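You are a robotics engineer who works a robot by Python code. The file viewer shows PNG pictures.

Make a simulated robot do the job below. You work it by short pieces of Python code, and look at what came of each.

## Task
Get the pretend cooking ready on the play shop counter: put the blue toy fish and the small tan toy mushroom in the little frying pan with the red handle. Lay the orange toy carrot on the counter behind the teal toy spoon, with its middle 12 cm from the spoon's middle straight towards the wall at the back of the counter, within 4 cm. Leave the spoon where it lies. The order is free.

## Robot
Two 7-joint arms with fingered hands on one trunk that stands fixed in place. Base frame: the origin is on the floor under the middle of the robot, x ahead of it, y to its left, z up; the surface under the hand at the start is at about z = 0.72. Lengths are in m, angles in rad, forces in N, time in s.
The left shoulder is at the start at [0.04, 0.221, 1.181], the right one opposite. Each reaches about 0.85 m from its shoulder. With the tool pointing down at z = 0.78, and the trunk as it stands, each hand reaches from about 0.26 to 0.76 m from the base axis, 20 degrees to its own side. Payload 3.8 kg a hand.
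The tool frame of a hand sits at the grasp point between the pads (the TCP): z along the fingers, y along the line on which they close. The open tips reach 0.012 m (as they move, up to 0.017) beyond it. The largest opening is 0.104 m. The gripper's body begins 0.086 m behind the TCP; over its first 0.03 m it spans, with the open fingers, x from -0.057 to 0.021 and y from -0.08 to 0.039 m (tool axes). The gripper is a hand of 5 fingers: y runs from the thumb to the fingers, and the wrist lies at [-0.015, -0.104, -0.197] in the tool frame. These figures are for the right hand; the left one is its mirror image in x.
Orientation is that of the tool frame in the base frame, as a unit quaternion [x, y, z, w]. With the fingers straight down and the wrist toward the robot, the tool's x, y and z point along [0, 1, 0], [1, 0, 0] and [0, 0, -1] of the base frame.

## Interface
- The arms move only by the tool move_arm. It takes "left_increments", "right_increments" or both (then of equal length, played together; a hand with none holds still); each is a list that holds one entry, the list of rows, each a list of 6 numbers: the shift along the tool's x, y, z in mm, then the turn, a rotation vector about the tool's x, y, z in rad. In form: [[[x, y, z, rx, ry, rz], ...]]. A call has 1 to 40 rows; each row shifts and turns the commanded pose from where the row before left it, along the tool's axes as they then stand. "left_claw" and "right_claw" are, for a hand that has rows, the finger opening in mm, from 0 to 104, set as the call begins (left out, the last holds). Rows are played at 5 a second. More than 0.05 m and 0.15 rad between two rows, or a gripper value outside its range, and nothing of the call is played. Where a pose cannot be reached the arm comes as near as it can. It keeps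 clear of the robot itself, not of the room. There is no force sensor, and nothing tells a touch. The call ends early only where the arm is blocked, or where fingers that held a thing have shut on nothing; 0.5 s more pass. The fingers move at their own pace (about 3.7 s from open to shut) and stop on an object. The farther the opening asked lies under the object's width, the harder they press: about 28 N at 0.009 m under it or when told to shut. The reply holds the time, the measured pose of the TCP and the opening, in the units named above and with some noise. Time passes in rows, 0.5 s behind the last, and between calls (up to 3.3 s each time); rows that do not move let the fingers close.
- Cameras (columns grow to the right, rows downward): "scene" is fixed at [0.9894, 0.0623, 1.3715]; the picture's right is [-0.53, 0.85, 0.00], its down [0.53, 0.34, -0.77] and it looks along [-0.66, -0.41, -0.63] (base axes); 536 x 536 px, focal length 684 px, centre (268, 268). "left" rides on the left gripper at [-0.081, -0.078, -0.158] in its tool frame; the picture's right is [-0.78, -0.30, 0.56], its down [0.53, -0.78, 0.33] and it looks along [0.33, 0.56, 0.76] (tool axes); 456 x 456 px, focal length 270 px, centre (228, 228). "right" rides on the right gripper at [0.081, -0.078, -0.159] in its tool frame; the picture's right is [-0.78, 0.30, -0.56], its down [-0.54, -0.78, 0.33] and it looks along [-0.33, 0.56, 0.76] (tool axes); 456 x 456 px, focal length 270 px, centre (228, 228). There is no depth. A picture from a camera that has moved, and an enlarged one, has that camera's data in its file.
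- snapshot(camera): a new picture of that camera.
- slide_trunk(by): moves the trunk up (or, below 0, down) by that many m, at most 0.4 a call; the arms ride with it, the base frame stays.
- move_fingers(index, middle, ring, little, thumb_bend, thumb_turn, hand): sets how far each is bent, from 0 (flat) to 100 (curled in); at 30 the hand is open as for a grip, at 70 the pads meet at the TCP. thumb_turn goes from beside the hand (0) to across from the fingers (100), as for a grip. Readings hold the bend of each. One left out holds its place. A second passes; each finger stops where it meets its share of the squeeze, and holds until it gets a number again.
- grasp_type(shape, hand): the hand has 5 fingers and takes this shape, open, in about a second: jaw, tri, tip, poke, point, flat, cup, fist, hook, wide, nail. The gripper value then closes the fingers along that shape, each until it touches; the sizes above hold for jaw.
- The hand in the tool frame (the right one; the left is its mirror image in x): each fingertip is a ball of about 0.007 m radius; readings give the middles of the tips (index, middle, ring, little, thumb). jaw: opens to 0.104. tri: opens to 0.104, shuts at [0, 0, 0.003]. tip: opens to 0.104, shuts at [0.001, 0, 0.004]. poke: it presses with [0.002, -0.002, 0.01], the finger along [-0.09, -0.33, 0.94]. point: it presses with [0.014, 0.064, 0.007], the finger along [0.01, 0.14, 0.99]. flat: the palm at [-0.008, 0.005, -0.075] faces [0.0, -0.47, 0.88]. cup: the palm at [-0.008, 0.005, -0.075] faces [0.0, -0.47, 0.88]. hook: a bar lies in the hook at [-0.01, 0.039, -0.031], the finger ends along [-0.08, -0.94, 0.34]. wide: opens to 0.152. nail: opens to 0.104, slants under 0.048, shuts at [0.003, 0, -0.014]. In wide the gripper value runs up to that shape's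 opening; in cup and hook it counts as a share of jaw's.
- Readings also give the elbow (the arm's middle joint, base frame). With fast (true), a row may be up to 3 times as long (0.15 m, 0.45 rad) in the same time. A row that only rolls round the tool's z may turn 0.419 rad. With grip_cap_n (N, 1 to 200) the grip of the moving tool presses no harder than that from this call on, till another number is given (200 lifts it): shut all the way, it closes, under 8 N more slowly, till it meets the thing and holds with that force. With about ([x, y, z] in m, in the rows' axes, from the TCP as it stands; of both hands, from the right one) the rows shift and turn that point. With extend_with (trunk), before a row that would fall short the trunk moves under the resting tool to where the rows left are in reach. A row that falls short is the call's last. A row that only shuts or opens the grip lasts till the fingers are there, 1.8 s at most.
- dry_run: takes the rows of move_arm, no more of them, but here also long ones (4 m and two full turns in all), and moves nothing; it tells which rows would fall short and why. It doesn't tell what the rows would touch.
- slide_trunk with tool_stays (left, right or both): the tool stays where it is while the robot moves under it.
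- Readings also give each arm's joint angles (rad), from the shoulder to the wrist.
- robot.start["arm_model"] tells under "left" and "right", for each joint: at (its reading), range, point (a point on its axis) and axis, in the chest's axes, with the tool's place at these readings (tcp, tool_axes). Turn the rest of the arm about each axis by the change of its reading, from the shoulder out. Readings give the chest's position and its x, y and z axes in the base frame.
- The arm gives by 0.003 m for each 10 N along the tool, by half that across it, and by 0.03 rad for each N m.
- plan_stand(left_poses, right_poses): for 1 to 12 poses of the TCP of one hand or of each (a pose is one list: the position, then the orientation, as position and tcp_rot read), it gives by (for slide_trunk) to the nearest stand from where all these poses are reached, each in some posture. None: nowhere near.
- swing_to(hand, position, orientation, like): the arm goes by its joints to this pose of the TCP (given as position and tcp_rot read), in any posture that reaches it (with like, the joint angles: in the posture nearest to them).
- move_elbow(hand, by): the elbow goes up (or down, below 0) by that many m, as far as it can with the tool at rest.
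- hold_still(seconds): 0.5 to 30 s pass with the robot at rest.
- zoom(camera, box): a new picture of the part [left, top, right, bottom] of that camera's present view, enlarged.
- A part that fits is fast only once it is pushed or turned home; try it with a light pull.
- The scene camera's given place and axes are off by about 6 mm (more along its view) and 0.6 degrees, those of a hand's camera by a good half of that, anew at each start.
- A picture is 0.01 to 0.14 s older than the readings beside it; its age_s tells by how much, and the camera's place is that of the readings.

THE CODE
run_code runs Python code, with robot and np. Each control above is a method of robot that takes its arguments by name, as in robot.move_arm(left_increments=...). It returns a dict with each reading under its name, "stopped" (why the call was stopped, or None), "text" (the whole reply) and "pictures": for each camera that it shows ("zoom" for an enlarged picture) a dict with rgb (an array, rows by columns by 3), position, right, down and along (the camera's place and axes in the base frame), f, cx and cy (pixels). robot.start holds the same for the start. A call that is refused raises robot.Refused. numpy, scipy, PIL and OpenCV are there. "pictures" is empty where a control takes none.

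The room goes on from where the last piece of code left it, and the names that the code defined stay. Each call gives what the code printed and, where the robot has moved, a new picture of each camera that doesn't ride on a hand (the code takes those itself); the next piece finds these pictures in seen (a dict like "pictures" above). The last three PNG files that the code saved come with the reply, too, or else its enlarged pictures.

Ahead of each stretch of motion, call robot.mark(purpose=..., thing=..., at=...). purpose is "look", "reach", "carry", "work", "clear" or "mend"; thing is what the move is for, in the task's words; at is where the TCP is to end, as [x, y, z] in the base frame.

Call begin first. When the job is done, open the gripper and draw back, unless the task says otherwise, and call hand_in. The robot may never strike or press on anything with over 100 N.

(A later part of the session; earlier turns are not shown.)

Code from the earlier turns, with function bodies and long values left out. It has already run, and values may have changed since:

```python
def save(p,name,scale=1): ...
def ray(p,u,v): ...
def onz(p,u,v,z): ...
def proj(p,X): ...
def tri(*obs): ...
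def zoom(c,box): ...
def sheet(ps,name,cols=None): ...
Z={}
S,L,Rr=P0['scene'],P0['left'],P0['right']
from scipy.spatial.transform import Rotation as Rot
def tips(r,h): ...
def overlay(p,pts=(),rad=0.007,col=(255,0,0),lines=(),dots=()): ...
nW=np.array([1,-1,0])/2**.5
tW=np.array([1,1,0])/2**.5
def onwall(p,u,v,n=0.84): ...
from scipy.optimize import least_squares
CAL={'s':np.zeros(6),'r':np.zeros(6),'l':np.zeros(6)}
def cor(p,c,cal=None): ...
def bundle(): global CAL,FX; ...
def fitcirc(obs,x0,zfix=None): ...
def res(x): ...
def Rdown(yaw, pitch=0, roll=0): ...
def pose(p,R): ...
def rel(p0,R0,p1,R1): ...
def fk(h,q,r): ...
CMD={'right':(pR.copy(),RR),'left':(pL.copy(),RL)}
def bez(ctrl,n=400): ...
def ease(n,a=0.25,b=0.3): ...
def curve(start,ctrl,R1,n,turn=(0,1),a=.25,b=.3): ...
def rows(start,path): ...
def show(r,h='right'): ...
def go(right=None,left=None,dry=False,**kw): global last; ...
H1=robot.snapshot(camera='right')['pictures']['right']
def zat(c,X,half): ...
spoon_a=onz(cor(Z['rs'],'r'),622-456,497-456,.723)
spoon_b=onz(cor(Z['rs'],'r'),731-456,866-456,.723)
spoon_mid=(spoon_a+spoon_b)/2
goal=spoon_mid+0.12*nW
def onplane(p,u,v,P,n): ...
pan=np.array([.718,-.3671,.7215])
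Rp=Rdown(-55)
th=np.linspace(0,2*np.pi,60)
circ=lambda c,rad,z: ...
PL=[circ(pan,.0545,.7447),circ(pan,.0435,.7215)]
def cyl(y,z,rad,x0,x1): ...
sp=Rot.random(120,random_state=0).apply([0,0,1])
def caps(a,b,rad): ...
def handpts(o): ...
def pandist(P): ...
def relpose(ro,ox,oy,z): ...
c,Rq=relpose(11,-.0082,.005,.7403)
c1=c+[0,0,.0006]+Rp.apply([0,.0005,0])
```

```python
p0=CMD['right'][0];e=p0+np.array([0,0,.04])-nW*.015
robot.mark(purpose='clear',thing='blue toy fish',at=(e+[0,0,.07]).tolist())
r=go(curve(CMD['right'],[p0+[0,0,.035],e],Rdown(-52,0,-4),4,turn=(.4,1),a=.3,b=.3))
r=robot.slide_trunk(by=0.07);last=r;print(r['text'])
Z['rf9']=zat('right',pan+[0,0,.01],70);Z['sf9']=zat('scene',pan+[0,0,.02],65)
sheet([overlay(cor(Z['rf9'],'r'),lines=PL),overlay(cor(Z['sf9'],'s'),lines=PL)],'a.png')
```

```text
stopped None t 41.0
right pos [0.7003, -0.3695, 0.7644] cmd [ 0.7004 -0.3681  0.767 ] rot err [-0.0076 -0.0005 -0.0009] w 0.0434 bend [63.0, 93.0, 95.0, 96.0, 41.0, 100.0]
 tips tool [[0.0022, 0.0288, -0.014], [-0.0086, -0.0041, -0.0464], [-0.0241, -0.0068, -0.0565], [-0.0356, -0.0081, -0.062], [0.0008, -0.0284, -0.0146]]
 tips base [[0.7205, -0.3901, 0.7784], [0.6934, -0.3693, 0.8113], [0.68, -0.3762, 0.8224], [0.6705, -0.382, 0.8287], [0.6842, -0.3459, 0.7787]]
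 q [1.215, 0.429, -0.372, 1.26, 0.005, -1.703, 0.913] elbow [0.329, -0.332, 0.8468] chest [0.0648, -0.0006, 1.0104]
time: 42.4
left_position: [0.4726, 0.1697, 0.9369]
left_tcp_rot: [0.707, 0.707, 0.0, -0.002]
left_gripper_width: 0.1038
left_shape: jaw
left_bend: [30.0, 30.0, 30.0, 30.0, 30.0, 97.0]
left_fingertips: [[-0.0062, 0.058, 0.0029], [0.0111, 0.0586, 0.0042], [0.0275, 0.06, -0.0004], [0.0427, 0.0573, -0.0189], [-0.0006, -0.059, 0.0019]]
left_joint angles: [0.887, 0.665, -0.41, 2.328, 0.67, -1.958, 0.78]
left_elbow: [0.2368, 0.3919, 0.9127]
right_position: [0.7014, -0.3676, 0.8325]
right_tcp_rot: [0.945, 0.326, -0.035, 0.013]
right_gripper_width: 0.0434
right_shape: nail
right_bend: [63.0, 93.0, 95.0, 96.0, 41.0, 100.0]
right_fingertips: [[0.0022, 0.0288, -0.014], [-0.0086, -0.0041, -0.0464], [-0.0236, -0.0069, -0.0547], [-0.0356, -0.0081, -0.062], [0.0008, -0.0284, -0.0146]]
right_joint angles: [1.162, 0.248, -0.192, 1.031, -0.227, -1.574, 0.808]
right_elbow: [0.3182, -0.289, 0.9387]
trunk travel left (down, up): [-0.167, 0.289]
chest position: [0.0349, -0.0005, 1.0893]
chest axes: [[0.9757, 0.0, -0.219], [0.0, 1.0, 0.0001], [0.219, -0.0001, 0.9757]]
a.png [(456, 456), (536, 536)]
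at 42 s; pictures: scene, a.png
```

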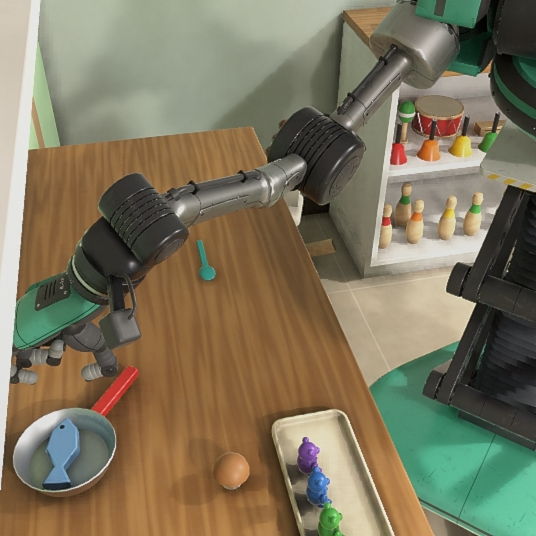

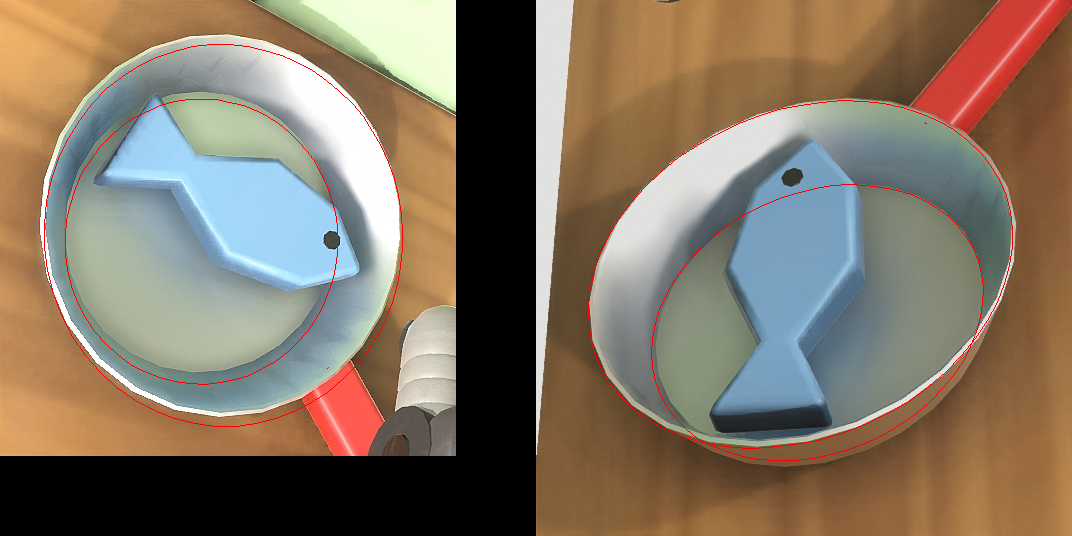

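```python
qs=cor(Z['sf9'],'s')
rimS=[(590,300),(603,250),(650,185),(720,132),(790,104),(850,98),(915,110),(975,145),(1010,195),(1014,245),(990,310),(930,378),(860,424),(790,445),(730,446),(665,428),(612,380)]
pc,e=fitcirc([(Z['sf9'],'s',[(u-536,v) for u,v in rimS])],[.718,-.367,.7447,.0545],zfix=.7447);print(pc,e)
pan=np.array([pc[0],pc[1],.7215])
rimR=[(41,215),(58,140),(100,83),(170,42),(225,35),(290,52),(350,97),(390,160),(403,235),(388,305),(352,358),(300,395),(225,415),(150,400),(95,358),(55,295)]
def adj(x):
    cal=dict(CAL);cal['r']=CAL['r']+np.r_[0,0,0,x[0],x[1],0];return cor(Z['rf9'],'r',cal)
s=least_squares(lambda x:[np.linalg.norm(onz(adj(x),u,v,.7447)[:2]-pan[:2])-pc[3] for u,v in rimR],[0,0]);qr=adj(s.x);print(s.x,np.std(s.fun))
for nm,a,b in [('eye',(332,240),(792,177)),('nose',(357,272),(811,143)),('tailA',(155,98),(712,410)),('tailB',(100,177),(826,402))]:
    print(nm,tri((qr,*a),(qs,b[0]-536,b[1])))
FO=np.array([onz(qr,u,v,z) for u,v,z in [(358,273,.742),(295,285,.740),(222,255,.738),(179,181,.737),(99,178,.735)]]);print(FO)
def dpoly(P):
    return min(np.linalg.norm(P-(a+np.clip((P-a)@(b-a)/((b-a)@(b-a)),0,1)*(b-a))) for a,b in zip(FO[:-1,:2],FO[1:,:2]))
for ang in range(80,140,8):
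    print(ang,[round(dpoly(pan[:2]+rad*np.array([np.cos(np.radians(ang)),np.sin(np.radians(ang))]))*1000,1) for rad in (.027,.029,.031)])
Sc=cor(S,'s');print('tray edge',[onz(Sc,u/2,v/2,.733)@nW for u,v in [(545,860),(598,1070)]],'mush n',FX['mush']@nW,'bear',tri((Sc,618/2,903/2),(cor(H1,'r'),163/2,283/2)))
```

```text
[ 0.7174 -0.3674  0.7447  0.0544] 0.0005427443617090688
[-0.0122  0.0041] 0.0004431076616437146
eye (array([ 0.6987, -0.3907,  0.744 ]), [0.0, 0.0])
nose (array([ 0.6856, -0.3972,  0.7398]), [0.0004, 0.0004])
tailA (array([ 0.759 , -0.3598,  0.7367]), [0.0003, 0.0003])
tailB (array([ 0.7429, -0.3356,  0.7392]), [0.0, 0.0])
[[ 0.6854 -0.3957  0.742 ]
 [ 0.6914 -0.3754  0.74  ]
 [ 0.7091 -0.3591  0.738 ]
 [ 0.7337 -0.3563  0.737 ]
 [ 0.7429 -0.3367  0.735 ]]
80 [np.float64(16.7), np.float64(17.7), np.float64(18.2)]
88 [np.float64(17.6), np.float64(19.5), np.float64(21.5)]
96 [np.float64(17.8), np.float64(19.8), np.float64(21.8)]
104 [np.float64(17.6), np.float64(19.6), np.float64(21.6)]
112 [np.float64(16.9), np.float64(18.8), np.float64(20.7)]
120 [np.float64(16.0), np.float64(18.0), np.float64(19.9)]
128 [np.float64(15.4), np.float64(17.4), np.float64(19.4)]
136 [np.float64(15.3), np.float64(17.3), np.float64(19.2)]
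tray edge [np.float64(0.539027559165625), np.float64(0.5426461908676933)] mush n 0.5952734326609029 bear (array([ 0.5889, -0.1361,  0.7584]), [0.0004, 0.0004])
at 42 s; pictures: none, as the robot has not moved
```

```python
CMD['right']=(np.array([.701,-.368,.8335]),Rdown(-52,0,-4))
M=np.array([.642,-.1997,.7422]);Rm=Rdown(5)
spot=pan+.030*np.array([np.cos(np.radians(118)),np.sin(np.radians(118)),0]);Rs=Rdown(27)
m0=M-Rm.apply([.0005,0,0])
path=curve(CMD['right'],[[.67,-.28,.835],[m0[0],m0[1],.83],[m0[0],m0[1],.778]],Rm,12,turn=(0,.97),a=.25,b=.35)
t=go(path,dry=True)
t2=robot.dry_run(right_increments=[rows(CMD['right'],path)+[rel(*path[-1],[m0[0],m0[1],.7435],Rm),rel([m0[0],m0[1],.7435],Rm,[spot[0],spot[1],.785],Rs),rel([spot[0],spot[1],.785],Rs,[spot[0],spot[1],.744],Rs)]])['text'];print(t2)
if 'every row' in t and 'every row' in t2:
    robot.mark(purpose='reach',thing='small tan toy mushroom',at=[float(m0[0]),float(m0[1]),.7435])
    r=robot.grasp_type(shape='tip',hand='right');show(r)
    r=go(path,right_claw=56)
    Z['rm1']=zat('right',M+[0,0,.015],70);Z['sm1']=zat('scene',M+[0,0,.02],50)
    ML=[circ(M,.0199,M[2])]
    sheet([overlay(cor(Z['rm1'],'r'),tips(last,'right')[[0,4]],lines=ML),overlay(cor(Z['sm1'],'s'),tips(last,'right')[[0,4]],lines=ML)],'a.png')
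```

```text
every row is in reach
right fingertips at the last pose, as now bent (base frame): [[0.67, -0.196, 0.794], [0.638, -0.209, 0.827], [0.636, -0.225, 0.835], [0.636, -0.237, 0.842], [0.612, -0.202, 0.795]]
every row is in reach
right fingertips at the last pose, as now bent (base frame): [[0.727, -0.327, 0.76], [0.702, -0.35, 0.793], [0.707, -0.366, 0.801], [0.712, -0.377, 0.808], [0.676, -0.354, 0.761]]
stopped None t 43.3
right pos [0.6991, -0.3687, 0.835] cmd [ 0.701  -0.368   0.8335] rot err [-0.0044 -0.0036 -0.001 ] w 0.0912 bend [33.0, 93.0, 95.0, 96.0, 35.0, 97.0]
 tips tool [[0.0002, 0.0561, 0.003], [-0.0086, -0.0041, -0.0464], [-0.0236, -0.0069, -0.0547], [-0.0356, -0.0081, -0.062], [0.0017, -0.058, 0.0026]]
 tips base [[0.7337, -0.4129, 0.8322], [0.6924, -0.3685, 0.8819], [0.6793, -0.3751, 0.8913], [0.6696, -0.3812, 0.8994], [0.6645, -0.3221, 0.832]]
 q [1.159, 0.25, -0.192, 1.037, -0.225, -1.576, 0.808] elbow [0.3193, -0.2905, 0.9381] chest [0.0338, -0.0012, 1.0907]
stopped None t 46.5
right pos [0.6424, -0.2008, 0.78] cmd [ 0.642  -0.2002  0.778 ] rot err [-0.0055 -0.0031  0.0038] w 0.0562 bend [48.0, 93.0, 95.0, 96.0, 48.0, 100.0]
 tips tool [[0.0001, 0.0355, 0.0043], [-0.0103, -0.0041, -0.0467], [-0.025, -0.007, -0.0556], [-0.0375, -0.0078, -0.0608], [0.0004, -0.0354, 0.0038]]
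 tips base [[0.6778, -0.1978, 0.7759], [0.6389, -0.2113, 0.8267], [0.6372, -0.2262, 0.8356], [0.6374, -0.2387, 0.8409], [0.6071, -0.2034, 0.776]]
 q [0.749, 0.255, -0.225, 1.587, 0.271, -1.401, 0.148] elbow [0.2419, -0.2859, 0.8515] chest [0.0339, -0.0012, 1.0907]
a.png [(456, 456), (536, 536)]
at 46 s; pictures: scene, a.png
```

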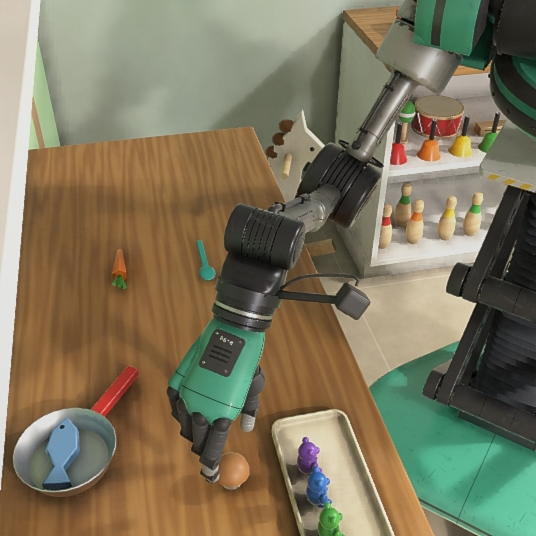

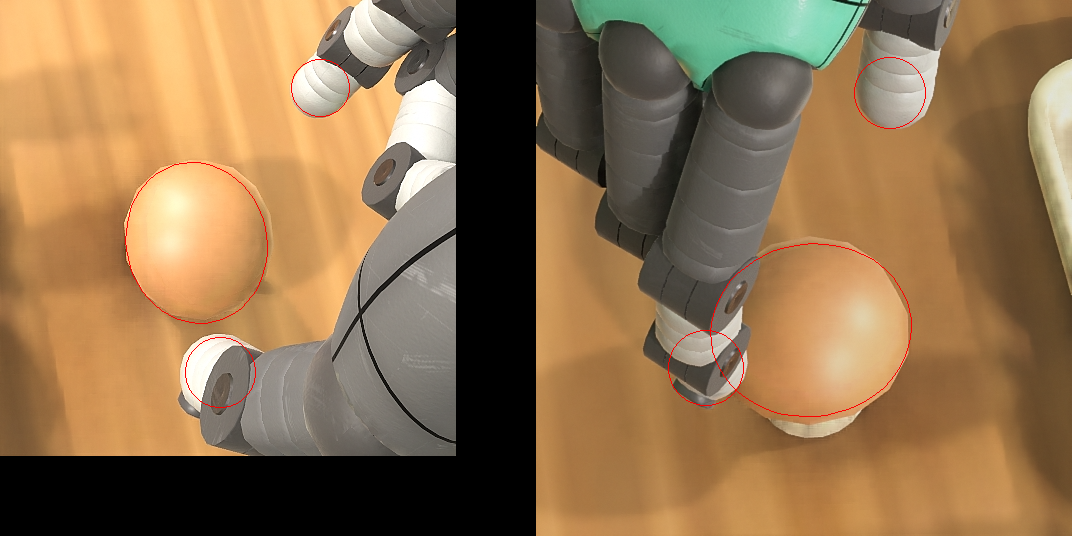

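```python
r=go(curve(CMD['right'],[[m0[0],m0[1]+.0003,.744]],Rm,4,a=.1,b=.6))
r=go([CMD['right']],right_claw=0,grip_cap_n=5)
Z['rm2']=zat('right',M,60);Z['sm2']=zat('scene',M+[0,0,.005],42)
sheet([overlay(cor(Z['rm2'],'r'),lines=ML),overlay(cor(Z['sm2'],'s'),lines=ML)],'a.png')
```

```text
stopped None t 47.7
right pos [0.6411, -0.202, 0.7449] cmd [ 0.642  -0.1999  0.744 ] rot err [-0.0055 -0.0031  0.0053] w 0.0562 bend [48.0, 93.0, 95.0, 96.0, 48.0, 100.0]
 tips tool [[0.0001, 0.0355, 0.0043], [-0.0103, -0.0041, -0.0467], [-0.025, -0.007, -0.0556], [-0.0375, -0.0078, -0.0608], [0.0004, -0.0354, 0.0038]]
 tips base [[0.6765, -0.199, 0.7408], [0.6376, -0.2125, 0.7916], [0.6359, -0.2273, 0.8005], [0.636, -0.2399, 0.8058], [0.6058, -0.2045, 0.7409]]
 q [0.702, 0.253, -0.232, 1.546, 0.258, -1.316, 0.145] elbow [0.2298, -0.2877, 0.8462] chest [0.0339, -0.0012, 1.0907]
stopped None t 49.4
right pos [0.641, -0.202, 0.7451] cmd [ 0.642  -0.1999  0.744 ] rot err [-0.0055 -0.0031  0.0053] w 0.0353 bend [57.0, 97.0, 98.0, 100.0, 55.0, 100.0]
 tips tool [[-0.0002, 0.0219, 0.0032], [-0.0081, -0.0034, -0.0529], [-0.0249, -0.0078, -0.0602], [-0.0357, -0.0077, -0.0663], [-0.0001, -0.0261, 0.0025]]
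 tips base [[0.6629, -0.2004, 0.742], [0.638, -0.2102, 0.798], [0.6349, -0.2273, 0.8053], [0.6359, -0.238, 0.8115], [0.615, -0.2042, 0.7425]]
 q [0.702, 0.253, -0.23, 1.546, 0.258, -1.316, 0.145] elbow [0.2294, -0.2867, 0.8423] chest [0.0338, -0.0012, 1.0907]
a.png [(456, 456), (536, 536)]
at 49 s; pictures: scene, a.png
```

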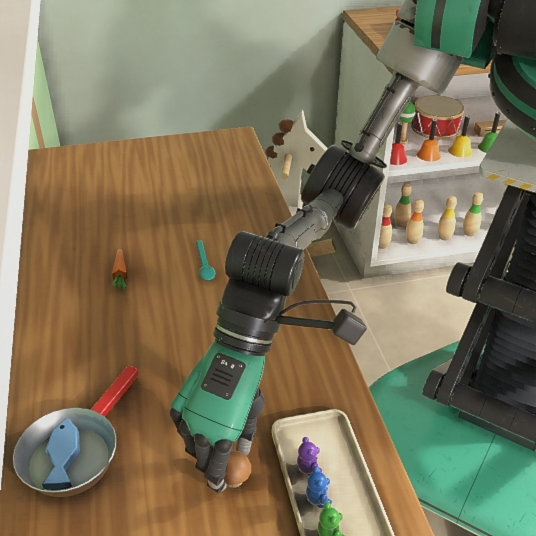

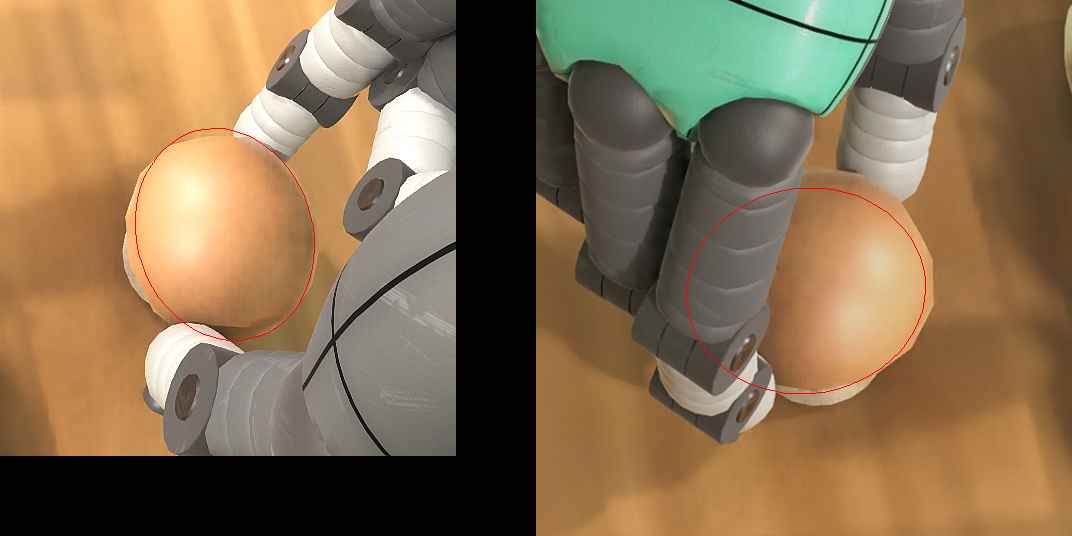

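```python
robot.mark(purpose='carry',thing='small tan toy mushroom',at=[float(spot[0]),float(spot[1]),.748])
p0=CMD['right'][0]
r=go([(p0+[0,dy,dz],Rm) for dy,dz in [(0,.006),(0,.014),(-.001,.022),(-.004,.030)]])
Pn=np.array(r['right_position'])
Z['rm3']=zat('right',Pn-[0,0,.003],60);Z['sm3']=zat('scene',Pn,42)
sheet([overlay(cor(Z['rm3'],'r'),tips(last,'right')[[0,4]]),overlay(cor(Z['sm3'],'s'),tips(last,'right')[[0,4]])],'a.png')
```

```text
stopped None t 50.6
right pos [0.6438, -0.2039, 0.7751] cmd [ 0.642  -0.2039  0.774 ] rot err [-0.0055 -0.0031  0.0053] w 0.0352 bend [57.0, 99.0, 100.0, 100.0, 55.0, 100.0]
 tips tool [[-0.0002, 0.0219, 0.0032], [-0.0084, -0.003, -0.0568], [-0.0245, -0.0055, -0.0642], [-0.0374, -0.0063, -0.0689], [-0.0001, -0.0261, 0.0025]]
 tips base [[0.6657, -0.2023, 0.772], [0.6412, -0.2124, 0.8319], [0.64, -0.2286, 0.8393], [0.6402, -0.2415, 0.8441], [0.6178, -0.2061, 0.7725]]
 q [0.742, 0.26, -0.22, 1.581, 0.274, -1.391, 0.143] elbow [0.238, -0.2897, 0.8488] chest [0.0339, -0.0012, 1.0907]
a.png [(456, 456), (536, 536)]
at 51 s; pictures: scene, a.png
```

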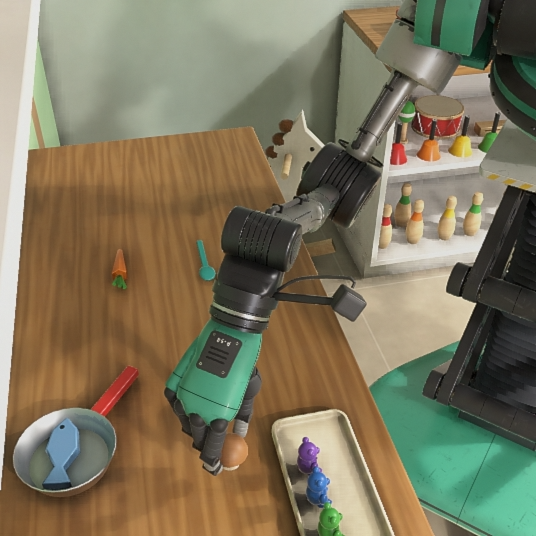

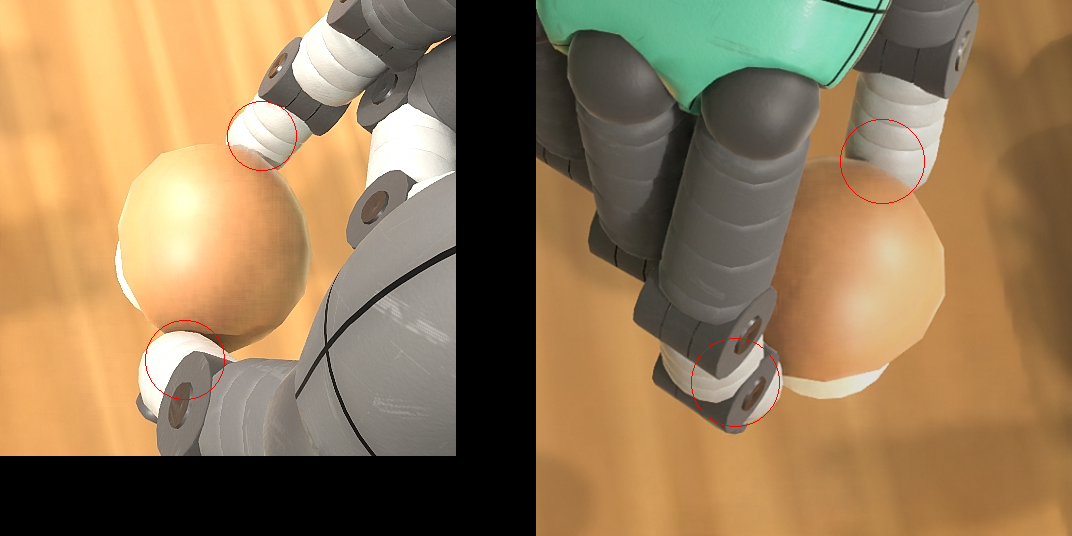

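```python
Rn=Rot.from_quat(last['right_tcp_rot'])
X,e=tri((cor(Z['rm3'],'r'),215,248),(cor(Z['sm3'],'s'),829-536,270));mt=Rn.inv().apply(X-Pn);print(X,e,mt)
mt=np.clip(mt,[-.002,-.004,0],[.004,.002,.006])
s0=spot-Rs.apply([mt[0],mt[1],0]);s0[2]=.747
p0=CMD['right'][0]
path=curve(CMD['right'],[p0+[.008,-.025,.02],[s0[0],s0[1],.795],[s0[0],s0[1],.795],[s0[0],s0[1],.759]],Rs,10,turn=(.05,.85),a=.3,b=.45)
mush=np.r_[mt+sp*[.02,.02,.0125],[mt+[.0105*np.cos(t),.0105*np.sin(t),.023] for t in th]]
cl=[round(pandist(p+R.apply(mush))*1000,1) for p,R in path];print(cl)
t=go(path,dry=True)
if min(cl)>3 and 'every row' in t:
    r=go(path)
    Z['rm4']=zat('right',spot+[0,0,.015],85);Z['sm4']=zat('scene',pan+[0,.01,.02],62)
    PL=[circ(pan,.0545,.7447),circ(pan,.0435,.7215),circ(spot,.0105,.7215)]
    sheet([overlay(cor(Z['rm4'],'r'),lines=PL),overlay(cor(Z['sm4'],'s'),lines=PL)],'a.png')
```

```text
[ 0.6395 -0.2027  0.7711] [0.0006, 0.0006] [ 0.0016 -0.0042  0.0039]
[np.float64(108.1), np.float64(94.1), np.float64(74.7), np.float64(53.2), np.float64(32.4), np.float64(19.4), np.float64(15.7), np.float64(12.6), np.float64(8.8), np.float64(7.1)]
every row is in reach
right fingertips at the last pose, as now bent (base frame): [[0.727, -0.331, 0.757], [0.707, -0.35, 0.818], [0.713, -0.366, 0.825], [0.718, -0.377, 0.83], [0.683, -0.353, 0.758]]
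stopped None t 53.2
right pos [0.7069, -0.3392, 0.7617] cmd [ 0.7076 -0.3405  0.759 ] rot err [ 0.0007 -0.0027  0.0032] w 0.0352 bend [57.0, 99.0, 100.0, 100.0, 55.0, 100.0]
 tips tool [[-0.0002, 0.0219, 0.0032], [-0.0084, -0.003, -0.0568], [-0.0245, -0.0055, -0.0642], [-0.0374, -0.0063, -0.0689], [-0.0001, -0.0261, 0.0025]]
 tips base [[0.7265, -0.3295, 0.7585], [0.708, -0.3479, 0.8185], [0.713, -0.3634, 0.826], [0.7181, -0.3752, 0.8307], [0.6837, -0.3511, 0.7592]]
 q [1.093, 0.4, -0.113, 0.859, 0.742, -1.222, -0.686] elbow [0.2991, -0.3335, 0.9307] chest [0.0339, -0.0013, 1.0907]
a.png [(456, 456), (536, 536)]
at 53 s; pictures: scene, a.png
```

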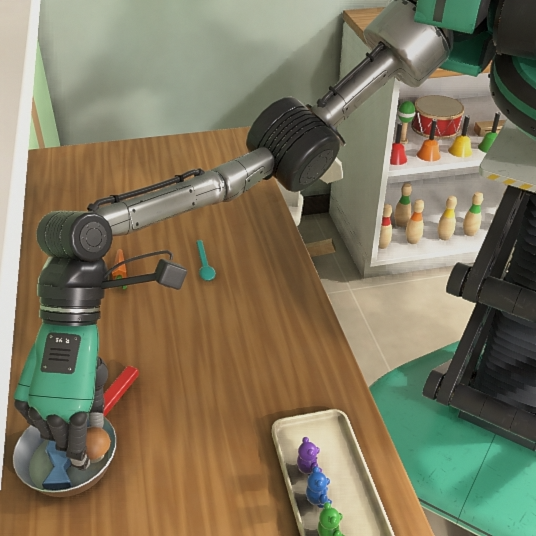

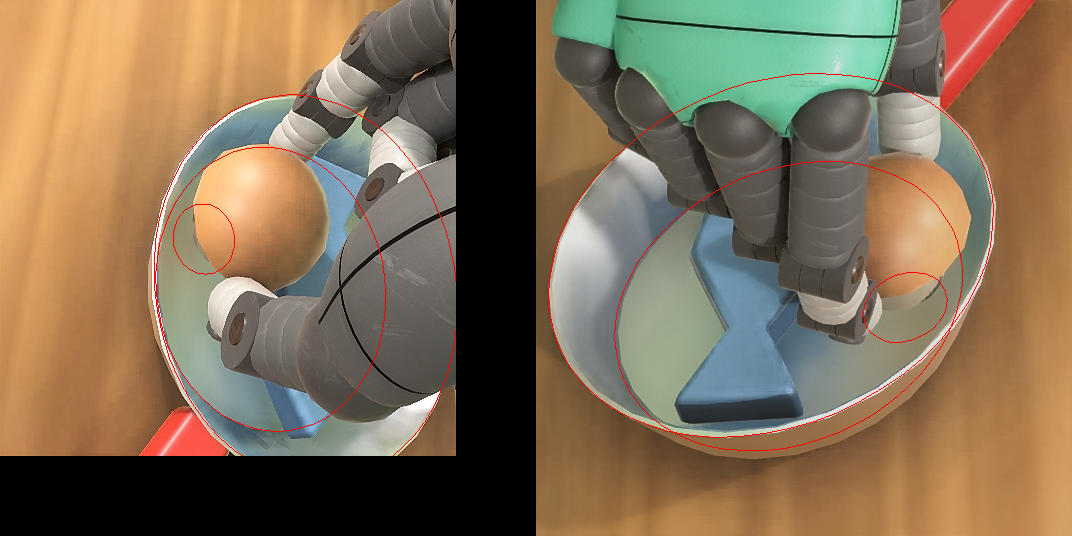

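```python
r=go(curve(CMD['right'],[[s0[0],s0[1],.746]],Rs,3,a=0,b=.8))
Z['rm5']=zat('right',spot+[0,0,.015],85);Z['sm5']=zat('scene',pan+[0,.01,.02],62)
PL2=PL+[circ(spot,.0199,.7447)]
sheet([overlay(cor(Z['rm5'],'r'),lines=PL2),overlay(cor(Z['sm5'],'s'),lines=PL2)],'a.png')
```

```text
stopped None t 54.0
right pos [0.7071, -0.3412, 0.7489] cmd [ 0.7076 -0.3405  0.746 ] rot err [-0.0004 -0.0045  0.0032] w 0.0352 bend [57.0, 99.0, 100.0, 100.0, 55.0, 100.0]
 tips tool [[-0.0002, 0.0219, 0.0032], [-0.0084, -0.003, -0.0568], [-0.0245, -0.0055, -0.0642], [-0.0374, -0.0063, -0.0689], [0.0003, -0.0268, 0.0033]]
 tips base [[0.7267, -0.3315, 0.7457], [0.7081, -0.3498, 0.8057], [0.7131, -0.3653, 0.8132], [0.7182, -0.3772, 0.818], [0.6831, -0.353, 0.7456]]
 q [1.093, 0.393, -0.113, 0.82, 0.745, -1.19, -0.709] elbow [0.2969, -0.3313, 0.933] chest [0.0336, -0.0011, 1.0908]
a.png [(456, 456), (536, 536)]
at 54 s; pictures: scene, a.png
```

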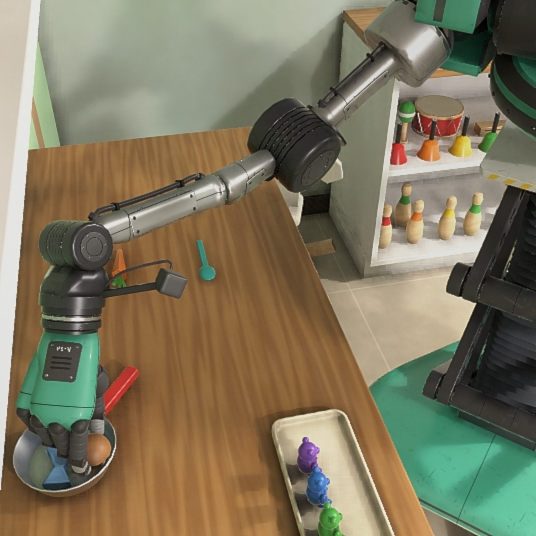

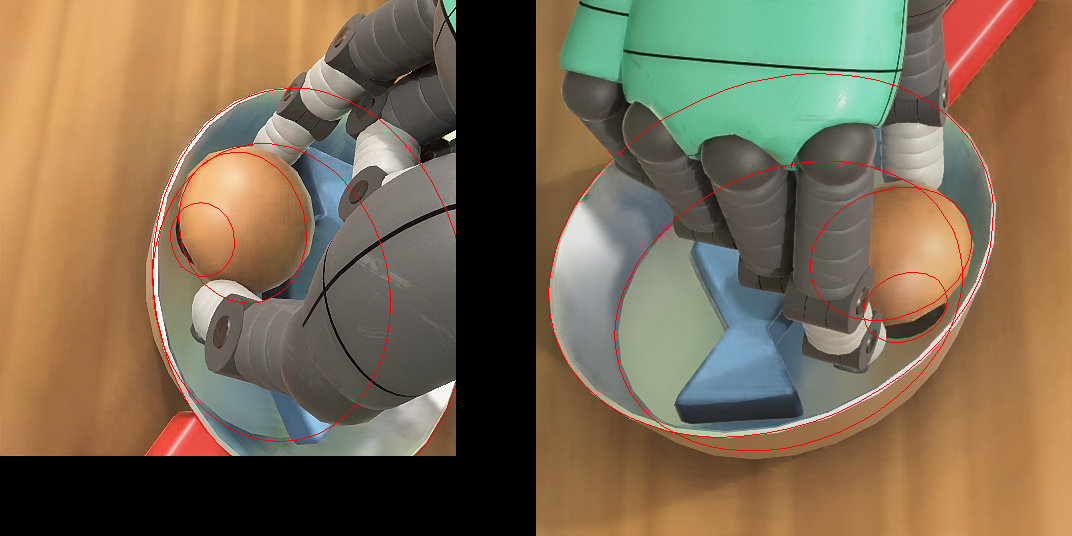

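```python
endp=np.array([.56,-.30,.88])
robot.mark(purpose='clear',thing='small tan toy mushroom',at=endp.tolist())
r=go([CMD['right']],right_claw=52)
Z['rm6']=zat('right',spot+[0,0,.015],85);Z['sm6']=zat('scene',pan+[0,.01,.02],62)
sheet([Z['rm6'],Z['sm6']],'a.png')
```

```text
stopped None t 55.9
right pos [0.7073, -0.3414, 0.7486] cmd [ 0.7076 -0.3405  0.746 ] rot err [-0.0004 -0.0045  0.0032] w 0.0516 bend [50.0, 93.0, 95.0, 96.0, 51.0, 100.0]
 tips tool [[-0.0002, 0.0326, 0.0044], [-0.009, -0.0041, -0.047], [-0.0247, -0.0074, -0.0563], [-0.0375, -0.0073, -0.0622], [-0.0005, -0.0334, 0.0022]]
 tips base [[0.7365, -0.3269, 0.7442], [0.7076, -0.3511, 0.7956], [0.7117, -0.3666, 0.805], [0.7176, -0.3779, 0.811], [0.6777, -0.3569, 0.7464]]
 q [1.094, 0.393, -0.115, 0.819, 0.744, -1.19, -0.709] elbow [0.3007, -0.3329, 0.9308] chest [0.0338, -0.0012, 1.0907]
a.png [(456, 456), (536, 536)]
at 56 s; pictures: scene, a.png
```

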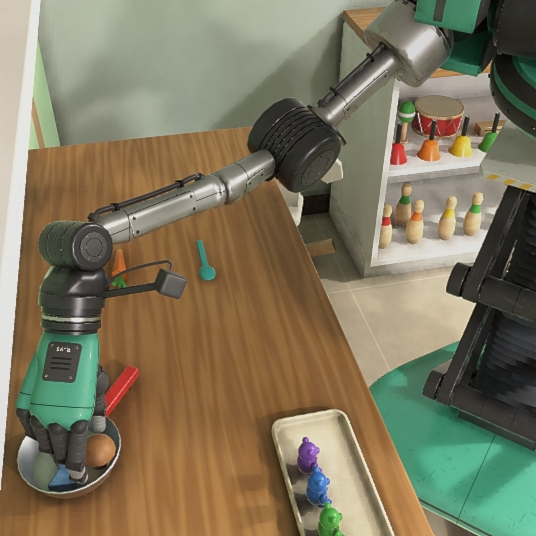

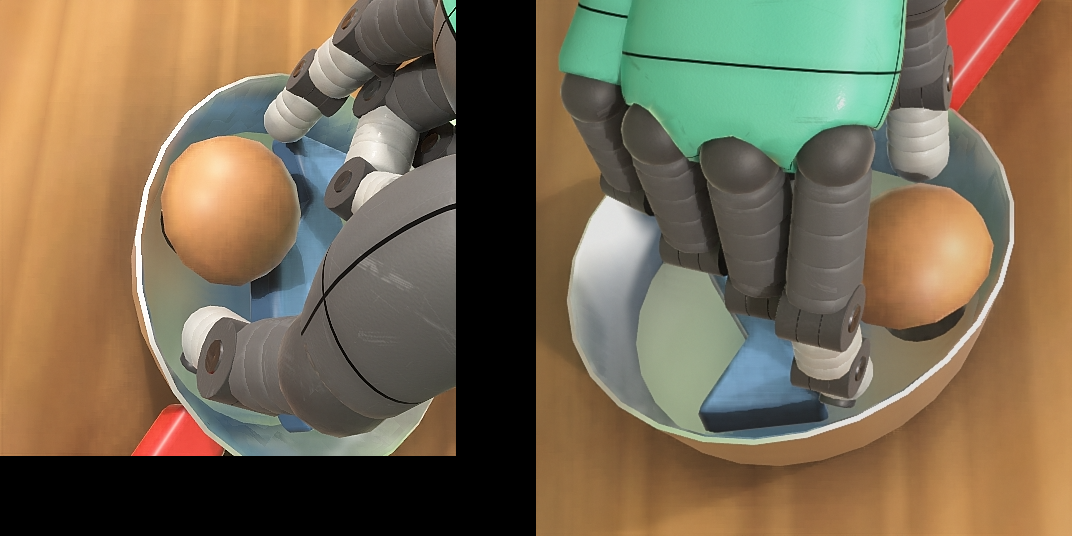

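```python
p0=CMD['right'][0];endp=np.array([.58,-.27,.86])
up=[(p0+[0,0,dz],Rs) for dz in [.008,.022,.040]]
path=curve(up[-1],[p0+[-.02,.012,.075],endp],Rdown(5),8,a=.2,b=.5)
t=go(up+path,dry=True)
if 'every row' in t:
    robot.mark(purpose='clear',thing='small tan toy mushroom',at=endp.tolist())
    r=go(up)
    r=go(path,right_claw=104)
Z['e1']=zat('scene',pan+[-.03,0,.02],80);Z['e2']=zat('right',pan+[0,0,.01],60);Z['e3']=zat('scene',(goal+spoon_mid)/2,70)
E=robot.snapshot(camera='right')['pictures']['right']
sheet([overlay(cor(Z['e1'],'s'),lines=PL[:1],dots=[FX['handle end']]),Z['e2'],overlay(cor(Z['e3'],'s'),dots=[goal,spoon_mid,spoon_a,spoon_b]),E],'a.png',2)
```

```text
every row is in reach
right fingertips at the last pose, as now bent (base frame): [[0.612, -0.267, 0.858], [0.576, -0.279, 0.909], [0.574, -0.296, 0.918], [0.574, -0.308, 0.924], [0.546, -0.273, 0.859]]
stopped None t 57.0
right pos [0.7061, -0.3428, 0.7878] cmd [ 0.7076 -0.3405  0.786 ] rot err [-0.0004 -0.0045  0.0032] w 0.0509 bend [50.0, 93.0, 95.0, 96.0, 51.0, 100.0]
 tips tool [[0.0001, 0.0319, 0.0037], [-0.009, -0.0041, -0.047], [-0.0247, -0.0074, -0.0563], [-0.0366, -0.0089, -0.0618], [0.0003, -0.0347, 0.0029]]
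 tips base [[0.7345, -0.3283, 0.7841], [0.7064, -0.3525, 0.8348], [0.7105, -0.368, 0.8442], [0.7145, -0.3792, 0.8498], [0.675, -0.3582, 0.7849]]
 q [1.115, 0.415, -0.115, 0.901, 0.738, -1.278, -0.656] elbow [0.2978, -0.3348, 0.9394] chest [0.0339, -0.0012, 1.0907]
stopped None t 59.0
right pos [0.5796, -0.2707, 0.8621] cmd [ 0.58 -0.27  0.86] rot err [-0.0029  0.0027  0.0038] w 0.097 bend [31.0, 93.0, 95.0, 96.0, 30.0, 97.0]
 tips tool [[0.0009, 0.0581, 0.0022], [-0.009, -0.0041, -0.047], [-0.0253, -0.0071, -0.0553], [-0.0359, -0.0075, -0.0629], [-0.0002, -0.0603, 0.0014]]
 tips base [[0.6374, -0.265, 0.8601], [0.5761, -0.2801, 0.9091], [0.5745, -0.2967, 0.9173], [0.5749, -0.3073, 0.9249], [0.5195, -0.2759, 0.8605]]
 q [0.689, 0.431, -0.051, 1.892, 0.468, -1.658, 0.117] elbow [0.2205, -0.3412, 0.856] chest [0.0337, -0.0012, 1.0912]
a.png [(536, 536), (456, 456), (536, 536), (456, 456)]
at 62 s; pictures: scene, a.png
```

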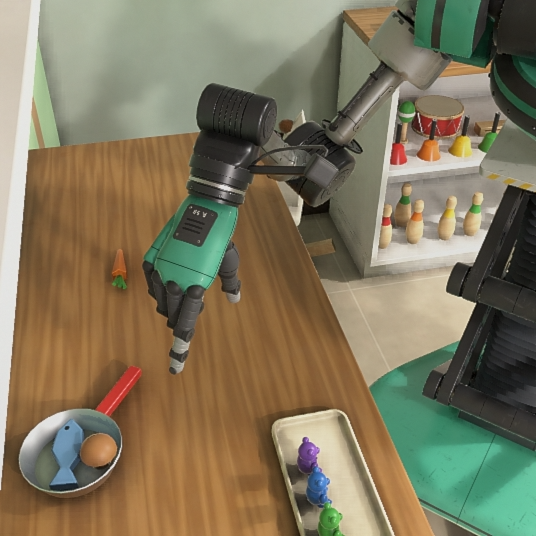

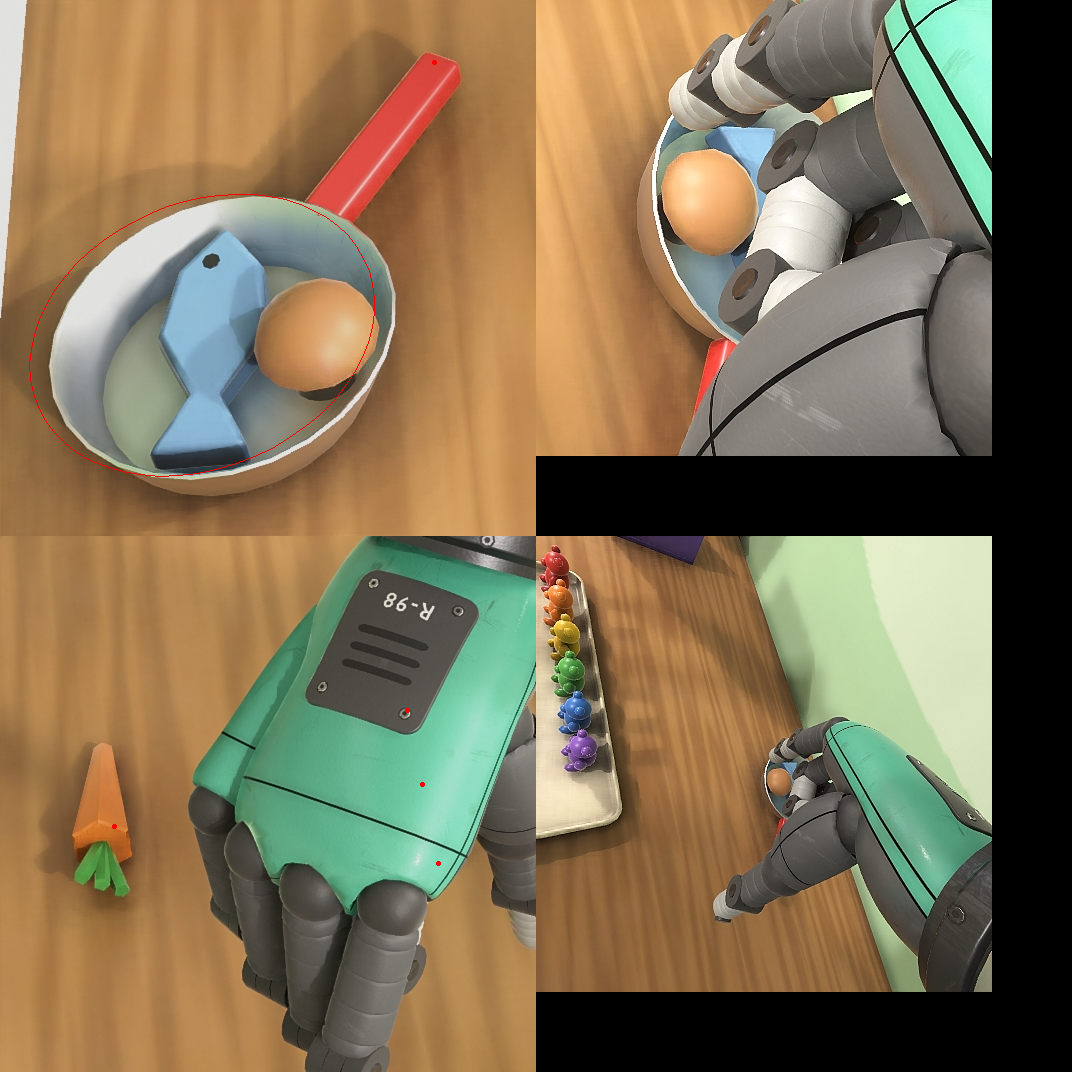

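```python
q=cor(Z['e3'],'s');a=onz(q,103,746-536,.7235);b=onz(q,101,885-536,.7325);m=(a+b)/2
print('carrot middle',m,'length',np.linalg.norm(a-b),'towards wall',(m-spoon_mid)@nW,'sideways',(m-spoon_mid)@tW)
pc2,e=fitcirc([(Z['e1'],'s',[(51,360),(68,305),(140,228),(245,196),(355,222),(395,298),(375,372),(290,455),(185,479),(85,445)])],[.718,-.367,.7447,.0545],zfix=.7447)
print('pan shift',np.linalg.norm(pc2[:2]-[.718,-.3672]))
```

```text
carrot middle [ 0.4365 -0.5405  0.728 ] length 0.09703227978134162 towards wall 0.12395173249604918 sideways -0.003196911657272452
pan shift 0.007055966946409521
at 62 s; pictures: none, as the robot has not moved
```

Request:
hand_in()

```text
Handed in.
```

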